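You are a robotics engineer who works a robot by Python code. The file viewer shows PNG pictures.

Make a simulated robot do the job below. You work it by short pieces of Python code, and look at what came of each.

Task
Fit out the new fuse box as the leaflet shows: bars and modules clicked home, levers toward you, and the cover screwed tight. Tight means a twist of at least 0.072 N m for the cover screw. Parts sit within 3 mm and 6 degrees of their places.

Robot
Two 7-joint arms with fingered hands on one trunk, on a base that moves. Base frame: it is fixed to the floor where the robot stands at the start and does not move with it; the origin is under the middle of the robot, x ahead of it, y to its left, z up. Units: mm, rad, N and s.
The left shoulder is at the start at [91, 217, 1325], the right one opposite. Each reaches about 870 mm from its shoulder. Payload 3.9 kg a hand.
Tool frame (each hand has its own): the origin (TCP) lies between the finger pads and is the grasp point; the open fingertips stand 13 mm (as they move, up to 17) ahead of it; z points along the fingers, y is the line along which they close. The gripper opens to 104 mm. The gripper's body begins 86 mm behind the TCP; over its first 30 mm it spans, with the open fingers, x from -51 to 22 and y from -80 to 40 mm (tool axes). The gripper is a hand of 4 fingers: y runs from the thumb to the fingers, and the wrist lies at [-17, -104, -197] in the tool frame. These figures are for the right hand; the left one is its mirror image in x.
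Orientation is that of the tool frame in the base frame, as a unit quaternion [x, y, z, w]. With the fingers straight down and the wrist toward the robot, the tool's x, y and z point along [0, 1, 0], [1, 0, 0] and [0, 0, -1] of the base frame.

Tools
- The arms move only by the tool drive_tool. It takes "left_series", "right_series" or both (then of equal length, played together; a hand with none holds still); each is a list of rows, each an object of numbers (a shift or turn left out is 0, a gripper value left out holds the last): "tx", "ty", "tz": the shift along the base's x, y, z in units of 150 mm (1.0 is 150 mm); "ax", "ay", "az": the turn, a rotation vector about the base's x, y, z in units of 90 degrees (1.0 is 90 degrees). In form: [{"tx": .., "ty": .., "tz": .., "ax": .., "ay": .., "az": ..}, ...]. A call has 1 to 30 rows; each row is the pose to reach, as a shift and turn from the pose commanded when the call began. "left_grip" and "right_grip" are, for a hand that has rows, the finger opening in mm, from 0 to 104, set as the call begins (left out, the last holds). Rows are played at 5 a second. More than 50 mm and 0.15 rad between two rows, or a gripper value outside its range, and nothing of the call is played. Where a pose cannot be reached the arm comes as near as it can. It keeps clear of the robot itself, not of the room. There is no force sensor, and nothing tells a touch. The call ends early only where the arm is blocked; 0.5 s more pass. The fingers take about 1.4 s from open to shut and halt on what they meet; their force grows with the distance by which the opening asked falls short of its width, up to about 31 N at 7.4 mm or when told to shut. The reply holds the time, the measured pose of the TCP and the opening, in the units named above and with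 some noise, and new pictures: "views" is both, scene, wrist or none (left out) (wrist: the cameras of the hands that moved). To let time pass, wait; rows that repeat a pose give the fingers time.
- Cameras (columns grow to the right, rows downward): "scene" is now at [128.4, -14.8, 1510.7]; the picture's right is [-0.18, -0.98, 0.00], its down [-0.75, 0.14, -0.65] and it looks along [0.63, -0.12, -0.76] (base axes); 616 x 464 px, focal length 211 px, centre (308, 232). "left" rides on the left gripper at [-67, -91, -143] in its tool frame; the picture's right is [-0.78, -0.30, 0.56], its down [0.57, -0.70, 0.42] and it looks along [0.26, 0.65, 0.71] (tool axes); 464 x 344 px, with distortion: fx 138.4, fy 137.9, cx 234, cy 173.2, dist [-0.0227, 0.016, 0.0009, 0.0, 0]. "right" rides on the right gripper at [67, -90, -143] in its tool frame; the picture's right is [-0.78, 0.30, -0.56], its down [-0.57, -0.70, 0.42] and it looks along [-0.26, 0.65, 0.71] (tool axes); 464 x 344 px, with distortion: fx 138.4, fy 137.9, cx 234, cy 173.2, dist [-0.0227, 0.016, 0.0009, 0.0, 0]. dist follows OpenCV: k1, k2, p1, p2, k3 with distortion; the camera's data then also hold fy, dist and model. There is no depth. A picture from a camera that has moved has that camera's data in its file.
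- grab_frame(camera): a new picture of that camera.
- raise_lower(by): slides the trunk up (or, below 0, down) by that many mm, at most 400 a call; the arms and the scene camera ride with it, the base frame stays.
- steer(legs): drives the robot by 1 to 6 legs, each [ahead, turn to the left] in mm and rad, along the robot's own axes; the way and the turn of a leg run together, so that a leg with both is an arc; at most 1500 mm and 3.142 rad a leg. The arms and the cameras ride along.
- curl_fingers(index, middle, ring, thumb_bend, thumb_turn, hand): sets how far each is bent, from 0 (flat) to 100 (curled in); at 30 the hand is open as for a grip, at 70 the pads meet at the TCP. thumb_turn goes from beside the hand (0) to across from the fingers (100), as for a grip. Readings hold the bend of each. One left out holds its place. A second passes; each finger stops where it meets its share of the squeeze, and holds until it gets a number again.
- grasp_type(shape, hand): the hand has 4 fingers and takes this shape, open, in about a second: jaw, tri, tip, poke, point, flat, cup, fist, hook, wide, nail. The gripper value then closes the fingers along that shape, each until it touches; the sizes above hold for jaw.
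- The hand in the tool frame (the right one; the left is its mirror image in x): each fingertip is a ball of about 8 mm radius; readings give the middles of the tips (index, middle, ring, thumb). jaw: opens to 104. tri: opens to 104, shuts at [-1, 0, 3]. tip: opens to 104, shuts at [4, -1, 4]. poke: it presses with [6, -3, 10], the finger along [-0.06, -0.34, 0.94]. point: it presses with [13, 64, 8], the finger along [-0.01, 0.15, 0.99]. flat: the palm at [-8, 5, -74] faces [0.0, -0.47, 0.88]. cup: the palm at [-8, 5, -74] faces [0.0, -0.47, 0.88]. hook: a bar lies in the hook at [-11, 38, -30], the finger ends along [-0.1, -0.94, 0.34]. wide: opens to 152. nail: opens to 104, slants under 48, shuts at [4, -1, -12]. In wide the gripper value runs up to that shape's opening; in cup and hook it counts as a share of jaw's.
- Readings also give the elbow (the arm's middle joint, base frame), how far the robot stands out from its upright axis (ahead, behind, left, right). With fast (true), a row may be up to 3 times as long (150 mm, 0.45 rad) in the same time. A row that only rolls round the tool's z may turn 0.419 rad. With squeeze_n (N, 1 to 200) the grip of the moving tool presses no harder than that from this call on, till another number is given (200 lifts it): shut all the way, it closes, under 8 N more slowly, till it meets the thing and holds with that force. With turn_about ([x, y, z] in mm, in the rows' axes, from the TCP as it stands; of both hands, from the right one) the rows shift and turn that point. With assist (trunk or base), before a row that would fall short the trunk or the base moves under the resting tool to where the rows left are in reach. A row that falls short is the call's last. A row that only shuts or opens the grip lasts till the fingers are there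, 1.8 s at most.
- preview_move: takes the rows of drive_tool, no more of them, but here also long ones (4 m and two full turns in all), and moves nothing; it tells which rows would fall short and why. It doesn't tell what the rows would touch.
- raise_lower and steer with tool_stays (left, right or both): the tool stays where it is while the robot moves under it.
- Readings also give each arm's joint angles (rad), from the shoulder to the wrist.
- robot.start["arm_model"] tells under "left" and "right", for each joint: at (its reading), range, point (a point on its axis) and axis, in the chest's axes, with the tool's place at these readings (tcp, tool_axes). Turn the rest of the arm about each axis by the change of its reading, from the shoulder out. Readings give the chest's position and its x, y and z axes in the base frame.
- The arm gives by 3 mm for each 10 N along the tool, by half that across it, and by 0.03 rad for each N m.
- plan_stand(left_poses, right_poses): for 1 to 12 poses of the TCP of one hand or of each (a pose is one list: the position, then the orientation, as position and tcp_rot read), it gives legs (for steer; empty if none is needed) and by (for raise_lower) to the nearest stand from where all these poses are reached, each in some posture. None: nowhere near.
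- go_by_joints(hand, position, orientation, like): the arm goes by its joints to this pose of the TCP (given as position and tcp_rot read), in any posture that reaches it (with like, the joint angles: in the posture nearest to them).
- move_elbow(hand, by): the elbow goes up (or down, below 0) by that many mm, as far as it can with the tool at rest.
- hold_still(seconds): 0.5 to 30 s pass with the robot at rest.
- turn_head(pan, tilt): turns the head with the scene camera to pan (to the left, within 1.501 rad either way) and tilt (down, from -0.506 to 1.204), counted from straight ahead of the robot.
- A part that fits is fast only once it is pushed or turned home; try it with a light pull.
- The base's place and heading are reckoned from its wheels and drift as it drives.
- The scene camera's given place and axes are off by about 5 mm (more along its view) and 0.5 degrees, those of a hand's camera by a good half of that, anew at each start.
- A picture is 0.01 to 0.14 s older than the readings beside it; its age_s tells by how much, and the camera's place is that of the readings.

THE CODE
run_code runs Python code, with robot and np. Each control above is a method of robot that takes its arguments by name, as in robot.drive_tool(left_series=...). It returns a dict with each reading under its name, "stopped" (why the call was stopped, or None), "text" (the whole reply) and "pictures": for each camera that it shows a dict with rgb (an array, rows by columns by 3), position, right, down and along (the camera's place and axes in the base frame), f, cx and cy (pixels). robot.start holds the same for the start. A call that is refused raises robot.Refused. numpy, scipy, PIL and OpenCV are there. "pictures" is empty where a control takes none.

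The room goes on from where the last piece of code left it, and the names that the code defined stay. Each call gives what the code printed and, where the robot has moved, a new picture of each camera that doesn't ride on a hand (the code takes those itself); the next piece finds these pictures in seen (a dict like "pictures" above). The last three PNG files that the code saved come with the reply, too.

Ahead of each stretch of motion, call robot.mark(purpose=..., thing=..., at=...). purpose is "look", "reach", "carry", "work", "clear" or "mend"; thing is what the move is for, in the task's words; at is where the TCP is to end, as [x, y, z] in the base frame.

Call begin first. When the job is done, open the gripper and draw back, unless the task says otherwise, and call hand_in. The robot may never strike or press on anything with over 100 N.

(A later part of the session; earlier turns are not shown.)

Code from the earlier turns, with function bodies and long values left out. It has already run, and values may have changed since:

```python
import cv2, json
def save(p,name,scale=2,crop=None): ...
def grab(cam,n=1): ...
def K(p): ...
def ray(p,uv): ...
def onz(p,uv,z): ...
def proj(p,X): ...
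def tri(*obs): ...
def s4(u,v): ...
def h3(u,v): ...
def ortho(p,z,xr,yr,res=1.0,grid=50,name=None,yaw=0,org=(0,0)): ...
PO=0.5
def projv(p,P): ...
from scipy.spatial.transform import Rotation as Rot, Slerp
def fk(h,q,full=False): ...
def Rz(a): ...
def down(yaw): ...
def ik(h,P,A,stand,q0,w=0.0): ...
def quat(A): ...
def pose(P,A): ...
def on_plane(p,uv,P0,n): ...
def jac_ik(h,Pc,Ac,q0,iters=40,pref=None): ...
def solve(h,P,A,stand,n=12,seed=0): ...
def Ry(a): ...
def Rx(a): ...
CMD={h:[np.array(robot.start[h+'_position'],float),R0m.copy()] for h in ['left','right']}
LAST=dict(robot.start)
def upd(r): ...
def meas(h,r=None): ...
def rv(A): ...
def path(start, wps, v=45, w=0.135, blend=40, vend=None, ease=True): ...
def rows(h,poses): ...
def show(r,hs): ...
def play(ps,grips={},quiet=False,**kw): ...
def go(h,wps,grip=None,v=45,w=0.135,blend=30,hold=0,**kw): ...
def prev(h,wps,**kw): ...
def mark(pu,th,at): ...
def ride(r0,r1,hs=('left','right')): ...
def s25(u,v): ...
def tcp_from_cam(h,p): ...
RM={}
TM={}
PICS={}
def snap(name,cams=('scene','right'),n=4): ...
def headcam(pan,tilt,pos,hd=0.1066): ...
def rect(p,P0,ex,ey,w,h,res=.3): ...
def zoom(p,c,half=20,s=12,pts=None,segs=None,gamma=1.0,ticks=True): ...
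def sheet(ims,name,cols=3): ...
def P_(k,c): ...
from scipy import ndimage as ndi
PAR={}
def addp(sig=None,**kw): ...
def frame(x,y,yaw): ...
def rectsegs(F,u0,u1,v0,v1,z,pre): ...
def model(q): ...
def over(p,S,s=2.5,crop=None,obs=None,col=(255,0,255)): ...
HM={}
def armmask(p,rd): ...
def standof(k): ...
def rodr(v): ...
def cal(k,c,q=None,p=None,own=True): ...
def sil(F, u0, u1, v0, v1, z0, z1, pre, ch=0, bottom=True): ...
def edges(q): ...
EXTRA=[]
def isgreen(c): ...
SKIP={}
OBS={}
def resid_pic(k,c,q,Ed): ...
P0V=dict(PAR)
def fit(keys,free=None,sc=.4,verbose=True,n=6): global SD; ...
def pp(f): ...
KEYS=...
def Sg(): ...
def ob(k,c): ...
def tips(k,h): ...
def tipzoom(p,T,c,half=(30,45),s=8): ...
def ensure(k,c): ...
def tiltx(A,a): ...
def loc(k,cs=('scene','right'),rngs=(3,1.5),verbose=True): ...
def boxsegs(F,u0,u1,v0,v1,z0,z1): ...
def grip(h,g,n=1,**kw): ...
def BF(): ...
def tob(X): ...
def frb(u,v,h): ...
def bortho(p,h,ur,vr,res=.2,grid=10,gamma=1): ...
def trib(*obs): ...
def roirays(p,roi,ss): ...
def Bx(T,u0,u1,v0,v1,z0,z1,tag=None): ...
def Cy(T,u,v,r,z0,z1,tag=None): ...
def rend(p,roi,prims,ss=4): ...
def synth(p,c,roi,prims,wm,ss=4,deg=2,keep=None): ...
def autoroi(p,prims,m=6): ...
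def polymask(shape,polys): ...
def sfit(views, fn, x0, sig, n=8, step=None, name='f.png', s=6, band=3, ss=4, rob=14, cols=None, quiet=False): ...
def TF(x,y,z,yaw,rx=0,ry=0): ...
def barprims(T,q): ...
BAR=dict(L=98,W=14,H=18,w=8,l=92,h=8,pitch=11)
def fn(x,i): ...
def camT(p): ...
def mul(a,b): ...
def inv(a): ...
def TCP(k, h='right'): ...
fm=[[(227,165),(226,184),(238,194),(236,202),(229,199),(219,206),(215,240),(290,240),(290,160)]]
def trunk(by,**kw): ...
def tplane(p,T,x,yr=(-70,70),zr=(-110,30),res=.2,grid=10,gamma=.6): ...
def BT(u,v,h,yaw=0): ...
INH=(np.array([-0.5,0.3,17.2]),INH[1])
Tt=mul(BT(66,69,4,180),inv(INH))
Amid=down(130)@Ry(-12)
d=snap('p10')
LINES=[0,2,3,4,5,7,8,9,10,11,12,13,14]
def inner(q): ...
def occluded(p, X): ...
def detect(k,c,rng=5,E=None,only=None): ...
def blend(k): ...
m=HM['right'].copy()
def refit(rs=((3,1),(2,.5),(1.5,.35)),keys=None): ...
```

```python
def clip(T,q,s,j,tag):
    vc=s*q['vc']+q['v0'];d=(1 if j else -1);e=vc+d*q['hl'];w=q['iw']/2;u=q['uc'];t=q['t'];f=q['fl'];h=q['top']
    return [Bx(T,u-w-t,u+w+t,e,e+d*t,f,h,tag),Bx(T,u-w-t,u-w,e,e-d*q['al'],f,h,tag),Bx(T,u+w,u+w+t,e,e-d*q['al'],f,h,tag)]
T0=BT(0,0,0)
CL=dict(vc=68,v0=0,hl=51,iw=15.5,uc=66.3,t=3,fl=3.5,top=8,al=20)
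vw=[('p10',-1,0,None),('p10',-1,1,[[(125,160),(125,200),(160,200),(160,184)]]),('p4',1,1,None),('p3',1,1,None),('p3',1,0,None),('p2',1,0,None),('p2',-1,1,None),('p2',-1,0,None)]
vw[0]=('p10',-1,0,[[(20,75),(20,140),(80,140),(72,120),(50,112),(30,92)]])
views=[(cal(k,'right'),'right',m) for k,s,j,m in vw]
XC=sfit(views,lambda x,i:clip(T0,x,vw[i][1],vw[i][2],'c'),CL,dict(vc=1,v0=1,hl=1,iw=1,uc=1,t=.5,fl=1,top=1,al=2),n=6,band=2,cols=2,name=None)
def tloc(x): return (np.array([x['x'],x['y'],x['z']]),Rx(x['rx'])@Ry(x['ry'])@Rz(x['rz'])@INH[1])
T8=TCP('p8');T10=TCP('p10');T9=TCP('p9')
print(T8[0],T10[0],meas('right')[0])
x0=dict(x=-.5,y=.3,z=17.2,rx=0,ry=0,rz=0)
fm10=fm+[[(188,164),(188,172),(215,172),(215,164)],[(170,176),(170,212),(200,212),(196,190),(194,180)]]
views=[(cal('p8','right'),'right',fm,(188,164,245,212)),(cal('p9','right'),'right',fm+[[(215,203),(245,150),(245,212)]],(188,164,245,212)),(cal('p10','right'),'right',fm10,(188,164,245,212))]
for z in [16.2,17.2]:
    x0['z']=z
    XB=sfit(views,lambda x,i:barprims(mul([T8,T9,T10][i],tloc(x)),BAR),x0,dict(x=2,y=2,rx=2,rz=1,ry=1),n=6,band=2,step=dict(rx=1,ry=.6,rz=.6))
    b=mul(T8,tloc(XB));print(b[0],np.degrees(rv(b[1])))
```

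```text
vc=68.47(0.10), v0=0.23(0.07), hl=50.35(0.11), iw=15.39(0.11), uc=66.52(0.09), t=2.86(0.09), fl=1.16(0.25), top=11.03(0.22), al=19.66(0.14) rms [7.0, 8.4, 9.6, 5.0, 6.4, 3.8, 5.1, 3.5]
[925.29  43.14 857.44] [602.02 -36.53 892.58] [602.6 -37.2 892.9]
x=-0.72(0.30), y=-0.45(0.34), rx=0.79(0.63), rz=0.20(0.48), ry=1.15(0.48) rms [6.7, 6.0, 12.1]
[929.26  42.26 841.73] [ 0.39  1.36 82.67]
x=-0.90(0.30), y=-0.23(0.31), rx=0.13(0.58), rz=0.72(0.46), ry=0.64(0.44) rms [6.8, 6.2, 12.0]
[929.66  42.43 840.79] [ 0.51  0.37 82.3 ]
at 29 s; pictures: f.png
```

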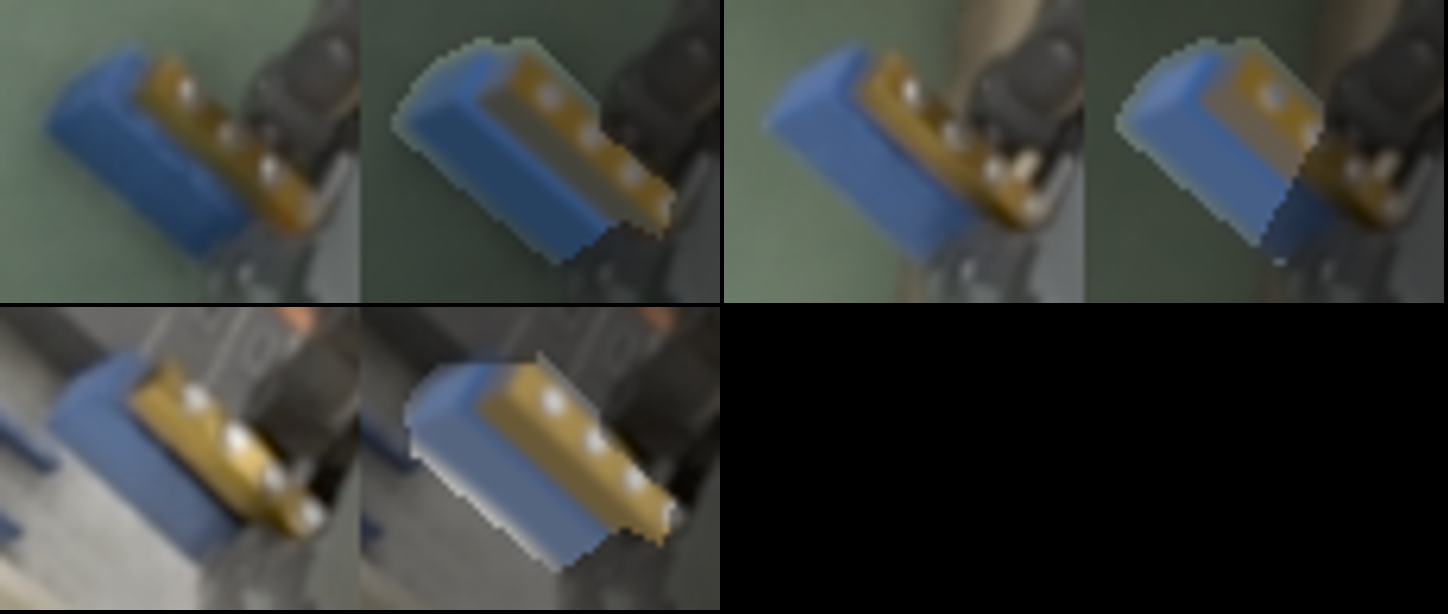

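```python
XB.update(x=-.9,y=-.3,z=17.5,rx=0,ry=.3,rz=.3);INB=tloc(XB)
def offs(k,h='right',wv=.65):
    # true pose minus commanded pose at picture k
    T=TCP(k,h);M=meas(h,PICS[k]['read']);C=PICS[k]['cmd'][h]
    return wv*T[0]+(1-wv)*M[0]-C[0], Rot.from_rotvec(wv*rv(T[1]@C[1].T)+(1-wv)*rv(M[1]@C[1].T)).as_matrix()
def want(Tobj,inh,of):
    T=mul(Tobj,inv(inh));return (T[0]-of[0],of[1].T@T[1])
of=offs('p10');print(of[0],np.degrees(rv(of[1])))
W=want(BT(66.5,68.7,13.5,180),INB,of)
r=go('right',[W],v=15,blend=20)
def snap(name,cams=('scene','right'),n=4,mask=None,skip=None,solids=None):
    d={c:grab(c,n) for c in cams}
    d['read']={k:v for k,v in LAST.items() if k not in('arm_model',)}
    d['cmd']={h:[x.copy() for x in CMD[h]] for h in CMD}
    PICS[name]=d;standof(name);blend(name)
    if mask is not None:d[('mask',cams[1])]=mask
    d['skip']=list(GSKIP)+(skip or []);d['solids']=list(GSOL)+(solids or [])
    return d
GSKIP=[];GSOL=[]
MB=PICS['p10'][('mask','right')]
d=snap('p11',mask=MB,skip=['dkb']);loc('p11')
def report(k,inh,h='right'):
    for nm,T in[('cam',TCP(k,h)),('read',meas(h,PICS[k]['read']))]:
        b=mul(T,inh);print(nm,'obj in box',tob(b[0]),np.degrees(rv(Rz(-PAR['byaw'])@b[1]@Rz(0 if (Rz(-PAR['byaw'])@b[1])[0,0]>0 else 180))))
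report('p11',INB)
def psegs(prims):
    s=[]
    for ty,c,A,hs,_ in prims:
        if ty=='box': s+=boxsegs(lambda u,v,z:c+A@[u,v,z],-hs[0],hs[0],-hs[1],hs[1],-hs[2],hs[2])
    return s
XC.update(fl=3.5)
sg=psegs(clip(T0,XC,1,0,'c')+clip(T0,XC,1,1,'c'))
sheet([zoom(cal('p11','right'),(205,190),(30,24),12,gamma=.7),zoom(cal('p11','right'),(205,190),(30,24),12,segs=sg,gamma=.7),zoom(cal('p11','scene'),frb(66,68,15),(30,24),12,gamma=.7),zoom(cal('p11','scene'),frb(66,68,15),(30,24),12,segs=psegs(barprims(mul(TCP('p11'),INB),BAR)),gamma=.7)],'z.png',2)
```

```text
[-0.91  0.07  0.13] [ 0.24  0.1  -0.07]
right t 29.9 pos [605.5 -38.1 869.3] err [-1.39  0.32 -1.15] roterr [ 0.02 -0.4   0.02] grip 8.5 q [0.794, 0.689, -1.059, 1.628, 1.663, -1.686, -2.218] elb [496.2, -314.8, 1150.6]
('p11', 'scene') 685 med 0.09 [ 0.03 -0.12  0.16] [ 0.03 -0.01  0.  ]
('p11', 'right') 524 med 0.10 [-0.21  0.71 -0.41] [ 0.03  0.14 -0.09]
cam obj in box [65.52 68.86 13.58] [-0.09 -0.34  0.15]
read obj in box [66.18 68.92 12.2 ] [-0.27 -0.48  0.09]
at 30 s; pictures: scene, z.png
```

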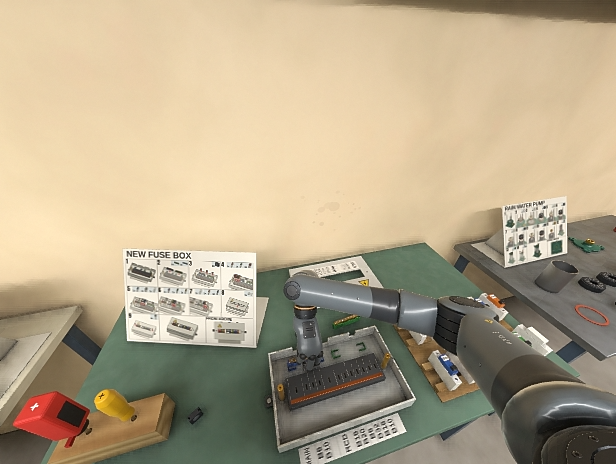

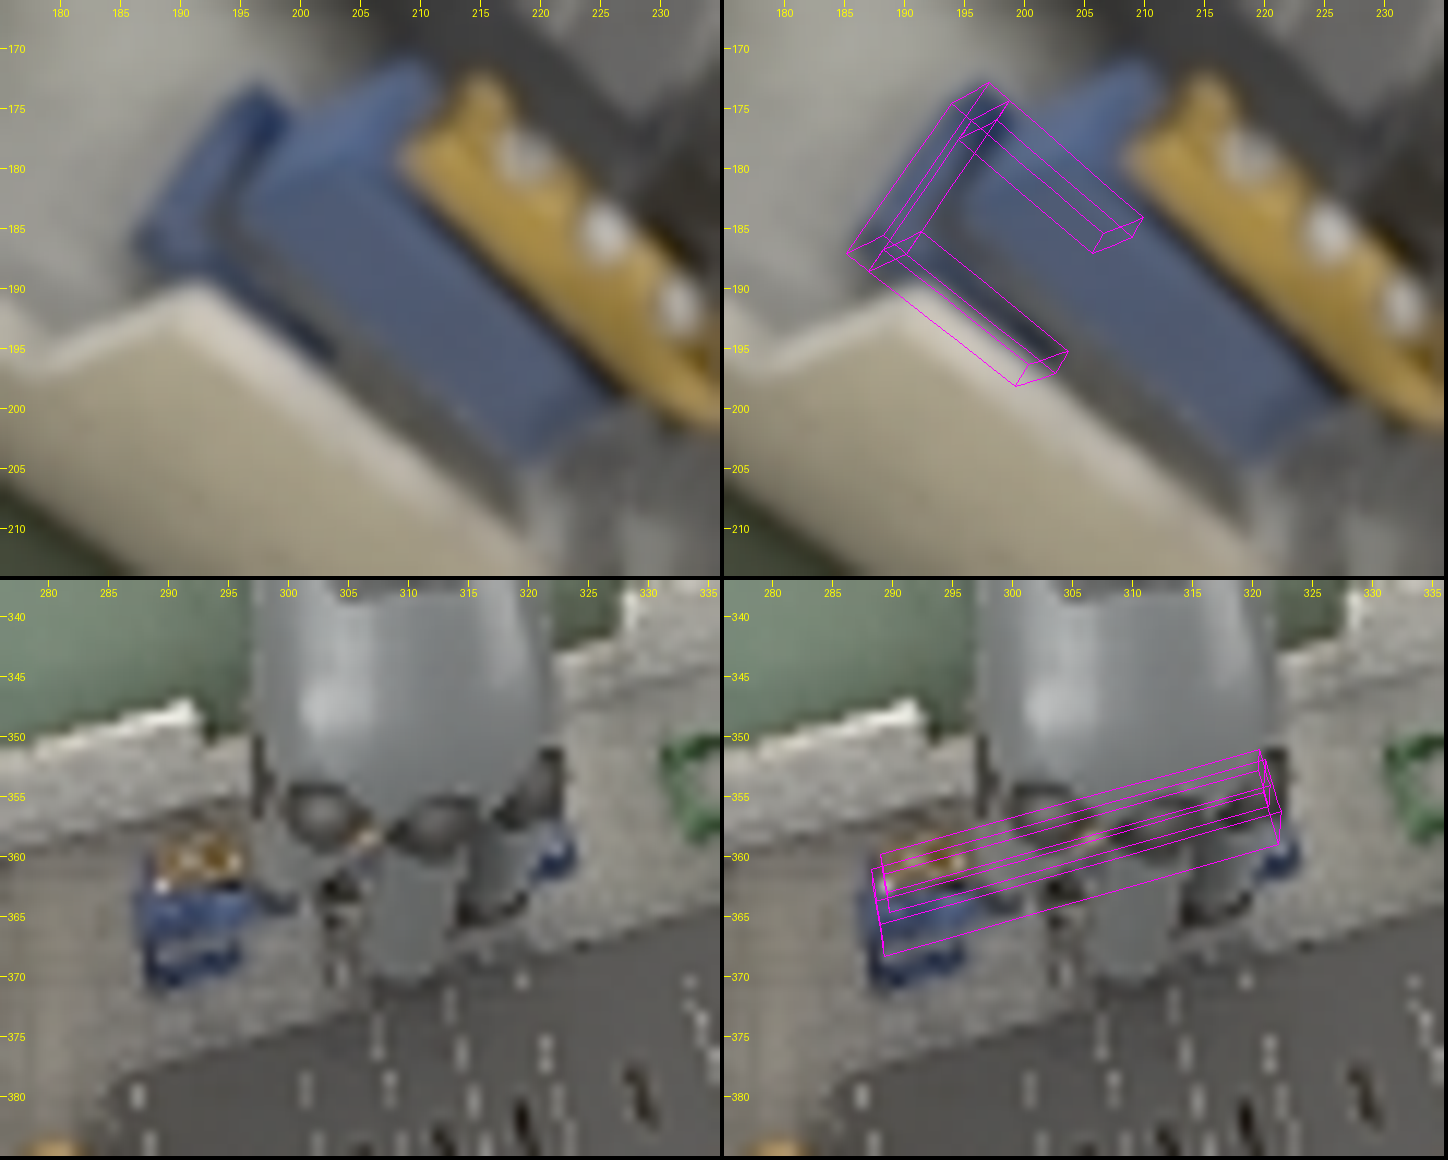

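```python
T11=TCP('p11');T10=TCP('p10')
print(projv(cal('p10','scene'),mul(T10,INB)[0]))
Ts=[T8,T9,T11,T11,T10]
def fn(x,i):
    pr=barprims(mul(Ts[i],tloc(x)),dict(BAR,W=x['W'],L=x['L']))
    if i>=3: pr+=clip(T0,XC,1,1,'c')
    return pr
views=[(cal('p8','right'),'right',fm,(188,164,245,212)),(cal('p9','right'),'right',fm+[[(215,203),(245,150),(245,212)]],(188,164,245,212)),(cal('p11','right'),'right',fm10+[[(188,186),(220,212),(188,212)]],(188,164,245,212)),
 (cal('p11','scene'),'scene',[[(280,350),(280,357),(297,354),(297,350)]],(282,355,296,374)),(cal('p10','scene'),'scene',[[(280,350),(280,357),(287,356),(287,350)]],(282,354,296,374))]
XB2=sfit(views,fn,dict(XB,W=13,L=99),dict(x=1,y=1,z=.5,rx=1,rz=1.5,ry=1.5,W=1,L=1.5),n=7,band=2,step=dict(rx=1,ry=.6,rz=.6),cols=3)
report('p11',tloc(XB2))
```

```text
[[305.05 359.13]]
x=-2.12(0.28), y=0.68(0.27), z=17.65(0.29), rx=-1.69(0.58), rz=2.54(0.33), ry=-1.11(0.38), W=11.95(0.44), L=97.85(0.41) rms [6.7, 6.3, 8.9, 8.1, 9.7]
cam obj in box [64.53 70.07 13.68] [ 1.28  1.8  -1.71]
read obj in box [65.2  70.14 12.3 ] [ 1.1   1.67 -1.77]
at 30 s; pictures: none, as the robot has not moved
```

View /workdir/runs/start0/f.png

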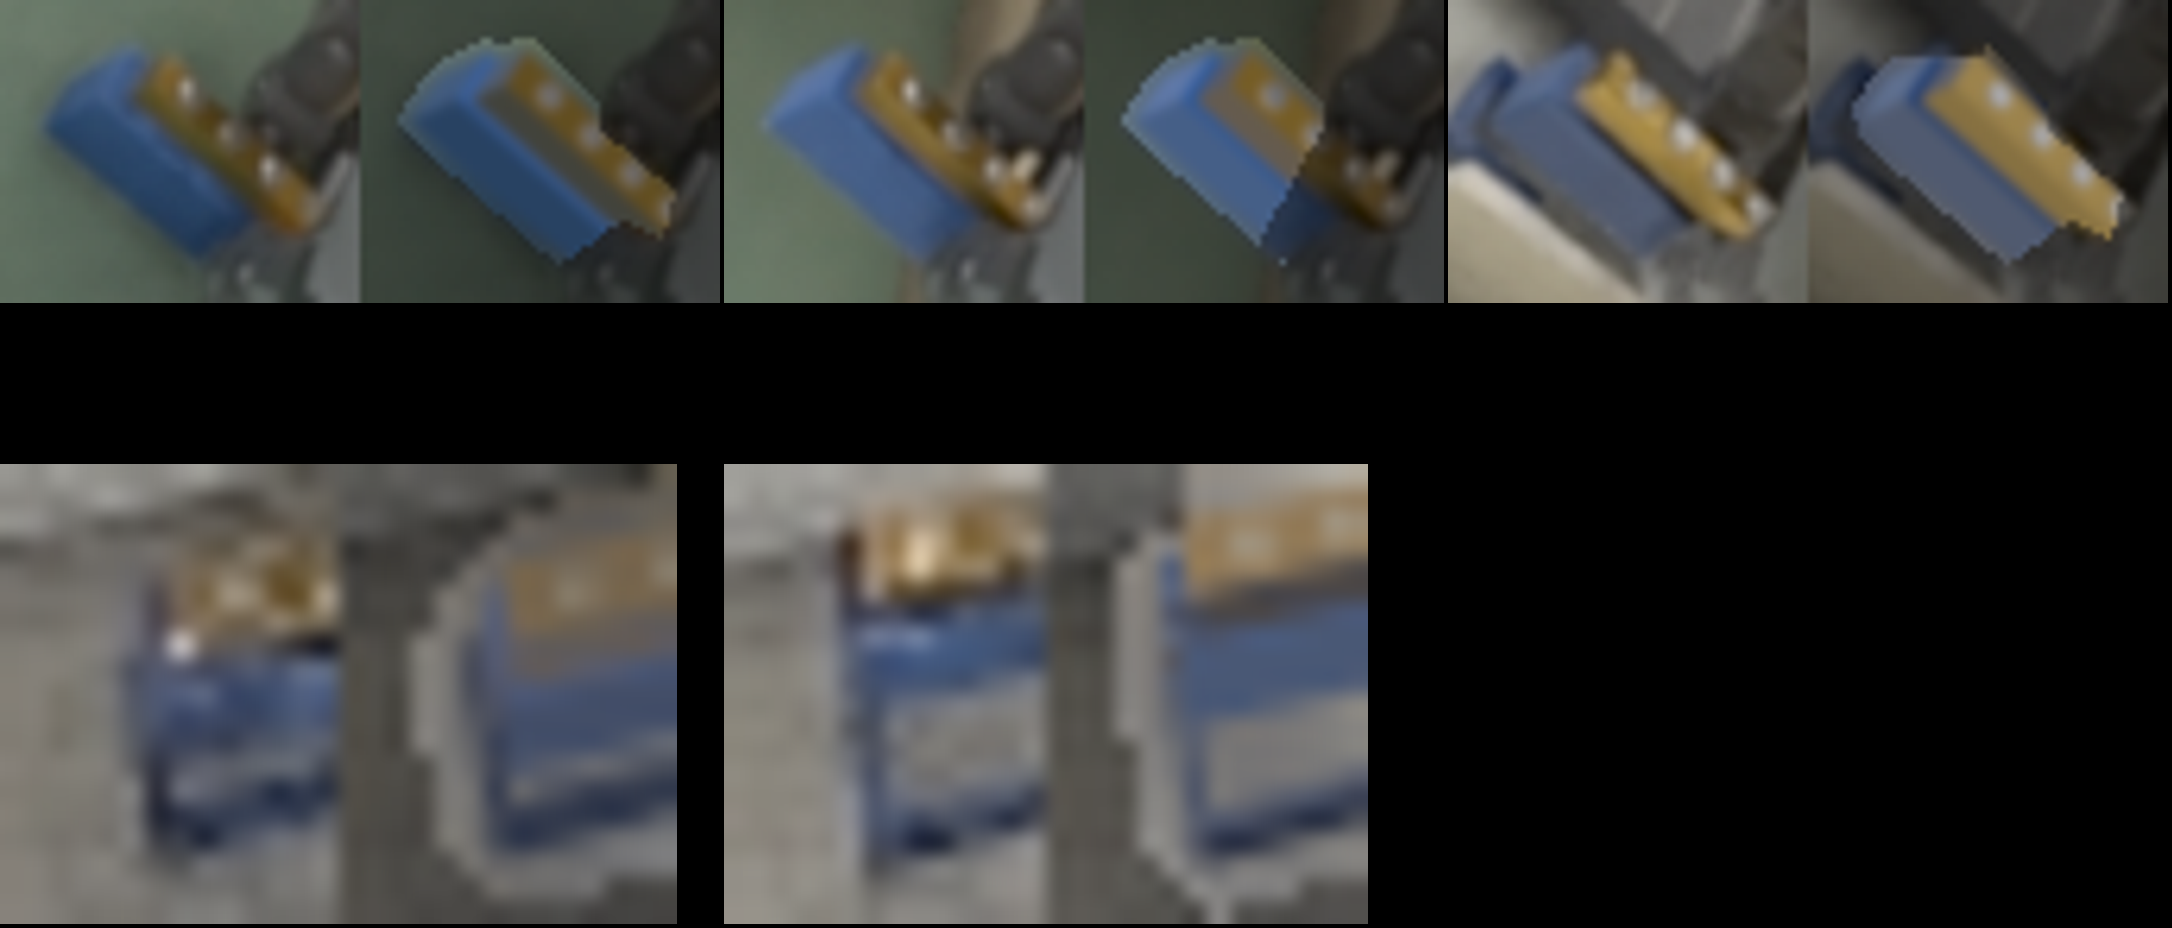

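```python
XB3=dict(x=-1.7,y=.4,z=17.6,rx=-.8,ry=-.5,rz=2.0);INB=tloc(XB3);report('p11',INB)
of=offs('p11');print(of[0],np.degrees(rv(of[1])))
mark('work','blue bar',frb(66.5,68.7,21))
W1=want(BT(66.5,68.7,12,180),INB,of);W2=want(BT(66.5,68.7,1.5,180),INB,of)
r=go('right',[W1+(3,),W2+(4,)],blend=10,w=.02)
d=snap('p12',mask=MB,skip=['dkb']);loc('p12');report('p12',INB);print(r['right_fingertips'])
sheet([zoom(cal('p12','right'),(205,190),(30,24),12,gamma=.7),zoom(cal('p12','right'),(205,190),(30,24),12,segs=sg,gamma=.7),zoom(cal('p12','scene'),frb(66,68,15),(30,24),12,gamma=.7),zoom(cal('p12','scene'),frb(66,68,15),(30,24),12,segs=psegs(barprims(BT(66.5,68.7,3.5),BAR)),gamma=.7)],'z.png',2)
```

```text
cam obj in box [64.81 69.66 13.64] [ 0.69  0.8  -1.35]
read obj in box [65.48 69.72 12.27] [ 0.51  0.67 -1.41]
[-1.78  0.2  -0.26] [ 0.13 -0.3   0.06]
right t 31.1 pos [604.7 -40.  864.5] err [-3.62 -0.95  5.65] roterr [ 0.07 -0.83  0.16] grip 7.5 q [0.792, 0.682, -1.077, 1.625, 1.634, -1.679, -2.236] elb [494.3, -312.1, 1148.8]
('p12', 'scene') 670 med 0.09 [ 0.22 -0.22  0.13] [ 0.03 -0.01 -0.  ]
('p12', 'right') 507 med 0.11 [ 0.32 -0.19 -0.03] [-0.02  0.2  -0.13]
cam obj in box [63.93 68.53  7.59] [ 0.18 -0.39 -0.01]
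read obj in box [64.69 67.73  7.4 ] [-0.11 -0.52  0.09]
[[7.0, 10.9, 4.6], [-11.1, 9.7, 3.8], [-31.0, -2.9, -64.3], [0.2, -13.4, 1.9]]
at 31 s; pictures: scene, z.png
```

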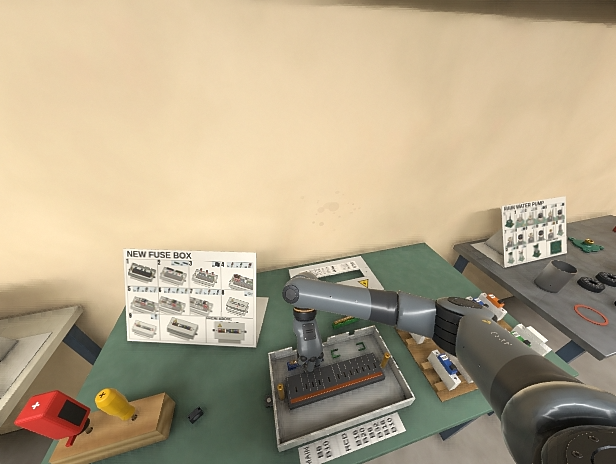

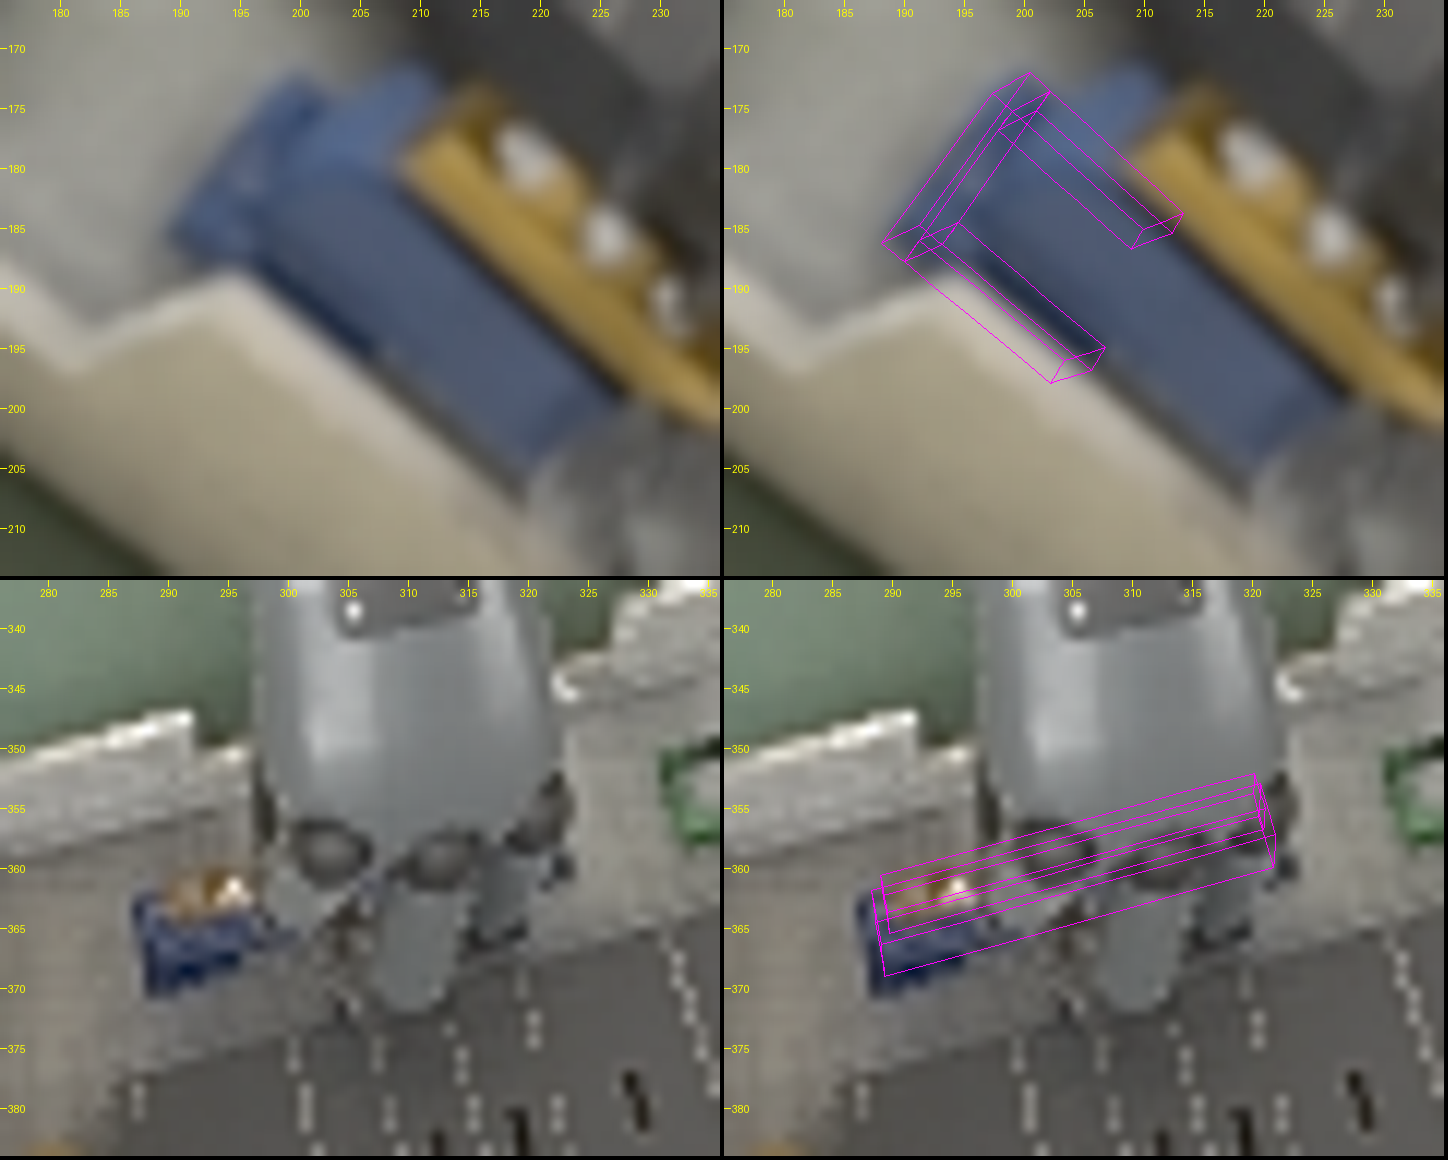

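```python
mark('mend','blue bar',frb(66.5,68.7,31))
of=(np.array([-1.2,.1,-.2]),of[1])
r=go('right',[want(BT(65,68.7,8,180),INB,of)+(6,)],blend=10)
r=grip('right',18)
print(r['right_fingertips'])
d=snap('p13',mask=MB,skip=['dkb']);loc('p13');report('p13',INB)
def four(k,prims,c=(205,190),sc=None,half=(30,24)):
    s_=psegs(prims);X=prims[0][1] if sc is None else sc
    sheet([zoom(cal(k,'right'),c,half,360/half[0],gamma=.7),zoom(cal(k,'right'),c,half,360/half[0],segs=s_,gamma=.7),zoom(cal(k,'scene'),X,(30,24),12,gamma=.7),zoom(cal(k,'scene'),X,(30,24),12,segs=s_,gamma=.7)],'z.png',2)
four('p13',barprims(BT(66.5,68.7,3.5),BAR))
```

```text
right t 31.8 pos [605.9 -40.3 864.1] err [-0.35 -1.18 -1.18] roterr [-0.04 -0.42  0.03] grip 7.5 q [0.792, 0.688, -1.073, 1.634, 1.639, -1.684, -2.229] elb [495.3, -316.3, 1148.7]
right t 33.1 pos [602.1 -40.5 866.2] err [-4.15 -1.38  0.92] roterr [ 0.2  -0.3  -0.12] grip 20.5 q [0.791, 0.688, -1.073, 1.637, 1.642, -1.684, -2.227] elb [490.0, -312.8, 1149.6]
[[7.8, 17.0, 4.0], [-11.7, 16.1, 2.7], [-28.8, -6.3, -61.1], [-0.1, -12.4, 0.9]]
('p13', 'scene') 663 med 0.09 [ 0.25 -0.27  0.12] [ 0.02 -0.01 -0.  ]
('p13', 'right') 499 med 0.11 [-0.36  0.04  0.04] [ 0.11  0.14 -0.09]
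cam obj in box [61.33 68.45  9.42] [ 0.17  0.12 -0.14]
read obj in box [61.92 67.57  9.12] [ 0.07 -0.01 -0.18]
at 33 s; pictures: scene, z.png
```

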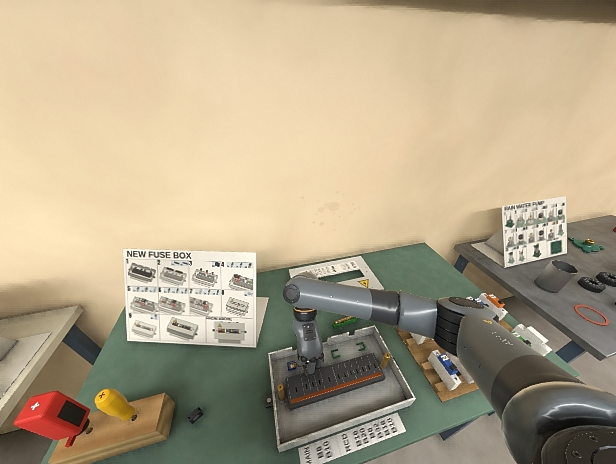

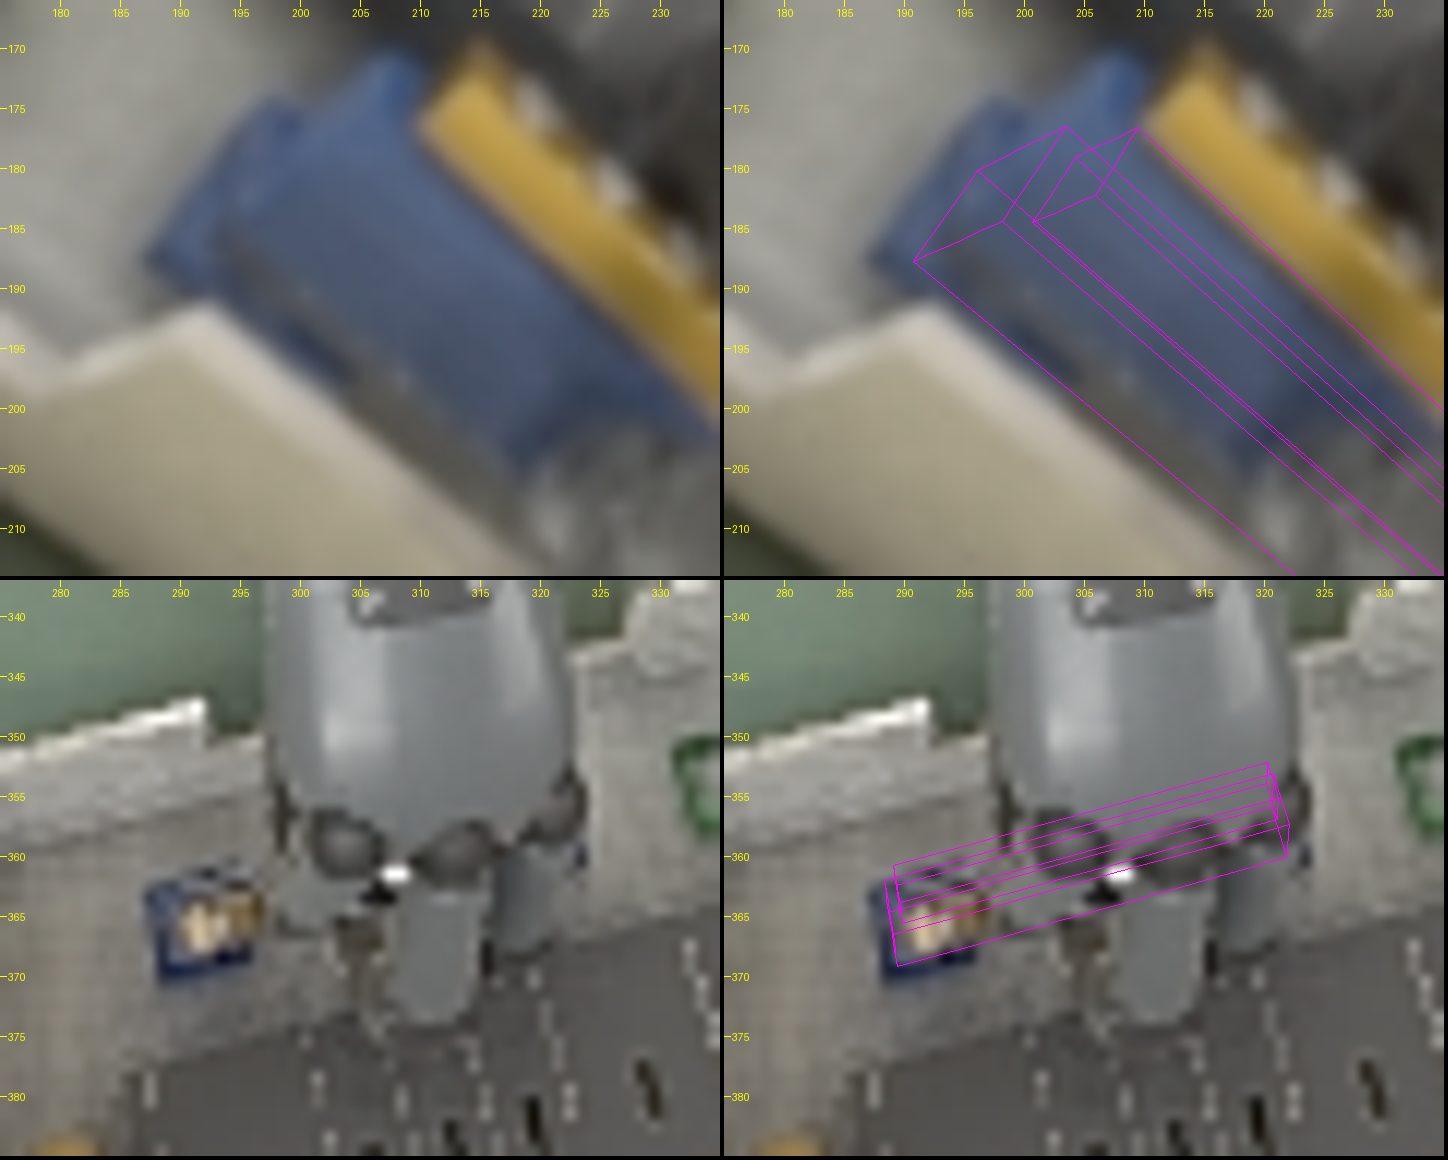

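```python
def TB(x): 
    T=BT(x['u'],x['v'],x['h']);return (T[0],T[1]@Rz(x['rz'])@Rx(x['rx'])@Ry(x['ry']))
fmx=[[(218,165),(218,172),(245,198),(245,165)],[(220,200),(216,212),(245,212),(245,202)],[(180,190),(193,190),(220,212),(180,212)]]
views=[(cal('p13','right'),'right',fmx,(183,166,245,212)),(cal('p13','scene'),'scene',None,(283,357,297,374))]
for h0,r0 in [(9,-20),(12,-20)]:
    XX=sfit(views,lambda x,i:barprims(TB(x),BAR)+clip(T0,XC,1,1,'c')+clip(T0,XC,1,0,'d'),dict(u=64,v=68.5,h=h0,rz=0,rx=0,ry=r0),dict(u=3,v=2,h=3,rz=2,rx=2,ry=15),n=10,band=2,step=dict(ry=1.5))
sheet([zoom(cal(k,'right'),(225,205),(45,40),8,gamma=.6) for k in['p12','p13']],'z.png')
```

```text
u=65.09(0.44), v=68.78(0.35), h=10.76(0.44), rz=-0.84(0.44), rx=0.25(0.51), ry=-27.36(1.42) rms [8.8, 10.0]
u=62.30(0.30), v=68.43(0.36), h=10.29(0.40), rz=-0.11(0.41), rx=-0.41(0.42), ry=-20.03(0.82) rms [8.8, 10.2]
at 33 s; pictures: f.png, z.png
```

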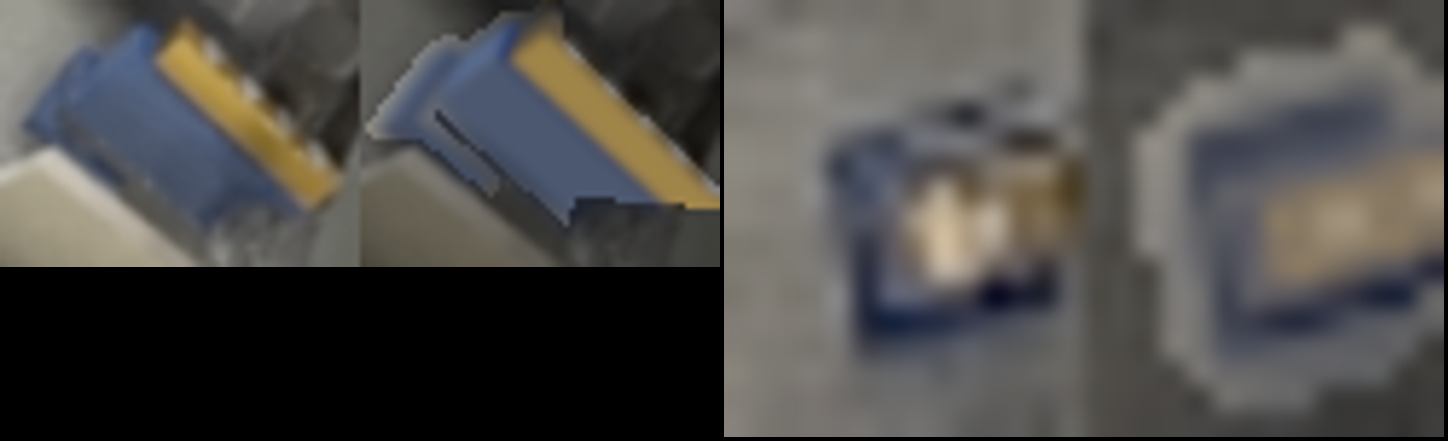

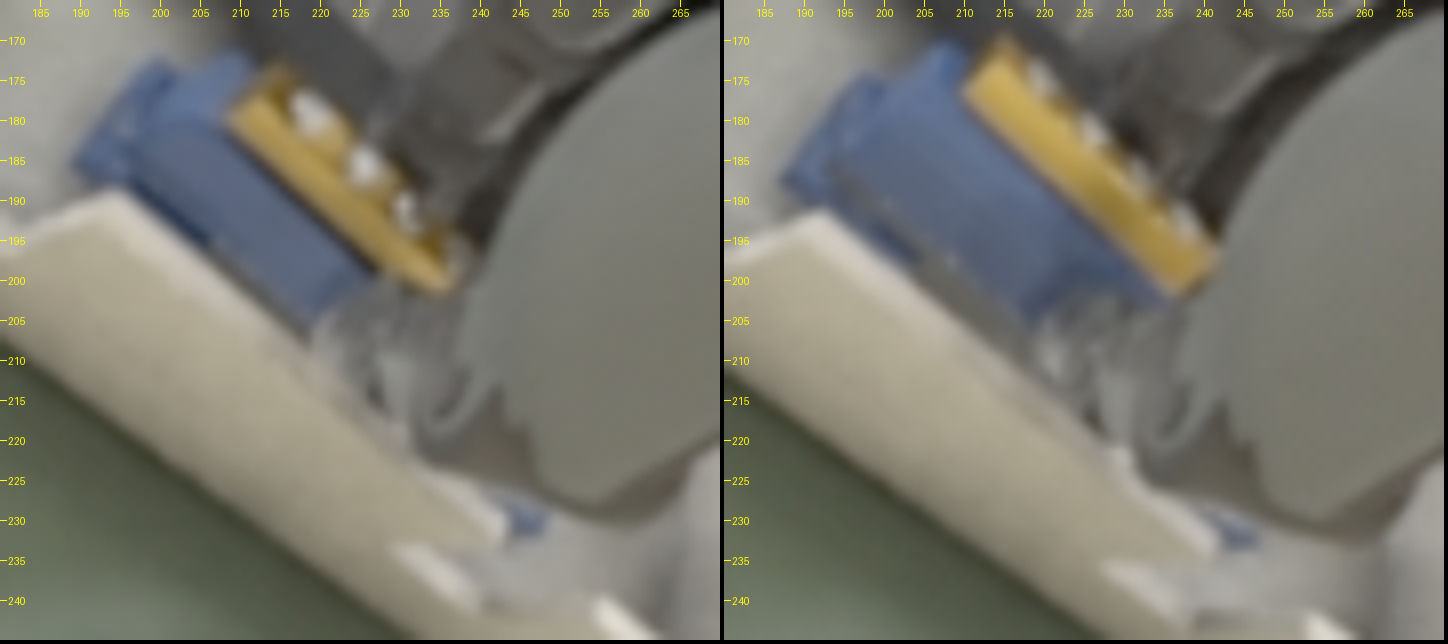

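```python
print('floor',[tob(on_plane(cal('p10','right'),uv,frb(33.9,0,0),Rz(PAR['byaw'])[:,0])) for uv in [(79.3,71),(79,57.5),(120,108.5)]])
print(tob(CMD['right'][0]))
A2=down(PAR['byaw']+180+.8)@Ry(-4)
mark('mend','blue bar',frb(66.5,67,31.5))
r=go('right',[(frb(67.3,67,32.3),A2,3)],blend=10,w=.05)
print(r['right_fingertips'])
d=snap('p14',mask=MB,skip=['dkb']);loc('p14');print(tob(TCP('p14')[0]))
four('p14',barprims(BT(66.5,68.7,3.5),BAR))
```

```text
floor [array([  33.9 , -132.14,    6.56]), array([  33.9 , -131.75,   22.75]), array([ 33.9 , -91.66,   2.2 ])]
[66.43 63.35 25.13]
right t 34.4 pos [605.3 -36.8 871.2] err [-1.41 -1.41 -1.26] roterr [-0.02 -0.01  0.  ] grip 15.7 q [0.845, 0.634, -1.112, 1.602, 1.623, -1.745, -2.108] elb [503.7, -296.8, 1152.8]
[[7.7, 15.7, 3.6], [-11.0, 15.8, 3.9], [-29.8, -7.7, -57.9], [-0.5, -12.8, 2.4]]
('p14', 'scene') 675 med 0.09 [ 0.11 -0.18  0.18] [ 0.02 -0.01 -0.  ]
('p14', 'right') 468 med 0.10 [ 0.58 -0.   -0.06] [ 0.07  0.05 -0.02]
[65.   66.34 32.09]
at 34 s; pictures: scene, z.png
```

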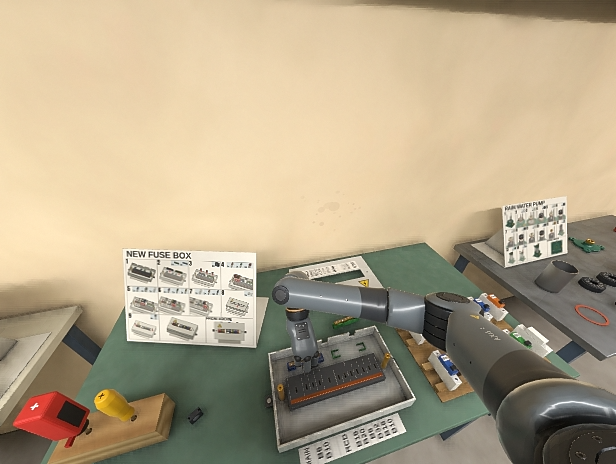

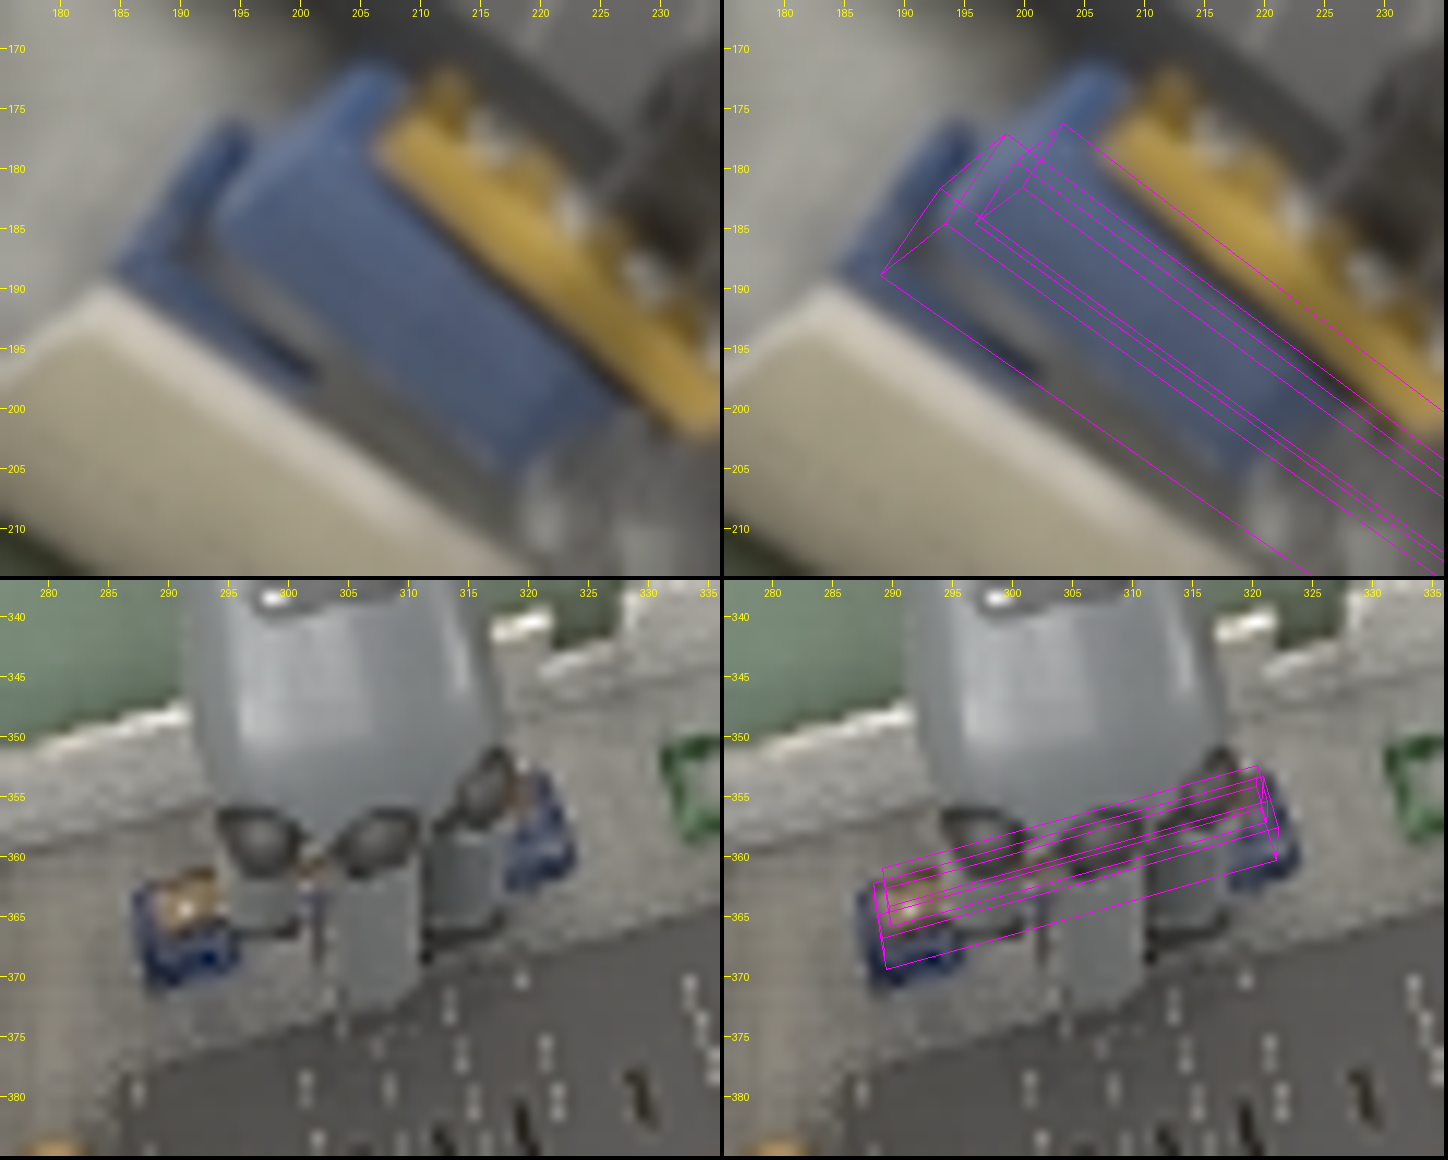

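```python
fmx=[[(220,165),(220,174),(245,194),(245,165)],[(221,200),(216,212),(245,212),(245,203)],[(178,186),(185,188),(218,212),(178,212)]]
views=[(cal('p14','right'),'right',fmx,(180,166,242,212)),(cal('p14','scene'),'scene',None,(283,357,294,374)),(cal('p14','scene'),'scene',[[(310,345),(310,356),(319,356),(319,345)]],(318,348,328,366))]
XX=sfit(views,lambda x,i:barprims(TB(x),dict(BAR,W=x['W']))+clip(T0,XC,1,1,'c')+clip(T0,XC,1,0,'d'),dict(u=65,v=68.5,h=13,rz=0,rx=0,ry=-10,W=13),dict(u=3,v=2,h=3,rz=2,rx=3,ry=15,W=1),n=12,band=2,step=dict(ry=1.5))
print(LAST['right_bend'])
sheet([zoom(cal(k,'right'),(225,205),(45,40),8,gamma=.6) for k in['p13','p14']],'z.png')
```

```text
u=66.30(0.37), v=69.32(0.27), h=12.47(0.35), rz=-2.47(0.35), rx=-5.50(0.40), ry=-12.35(1.10), W=13.43(0.57) rms [8.9, 7.6, 7.4]
[64.0, 64.0, 97.0, 65.0, 100.0]
at 34 s; pictures: f.png, z.png
```

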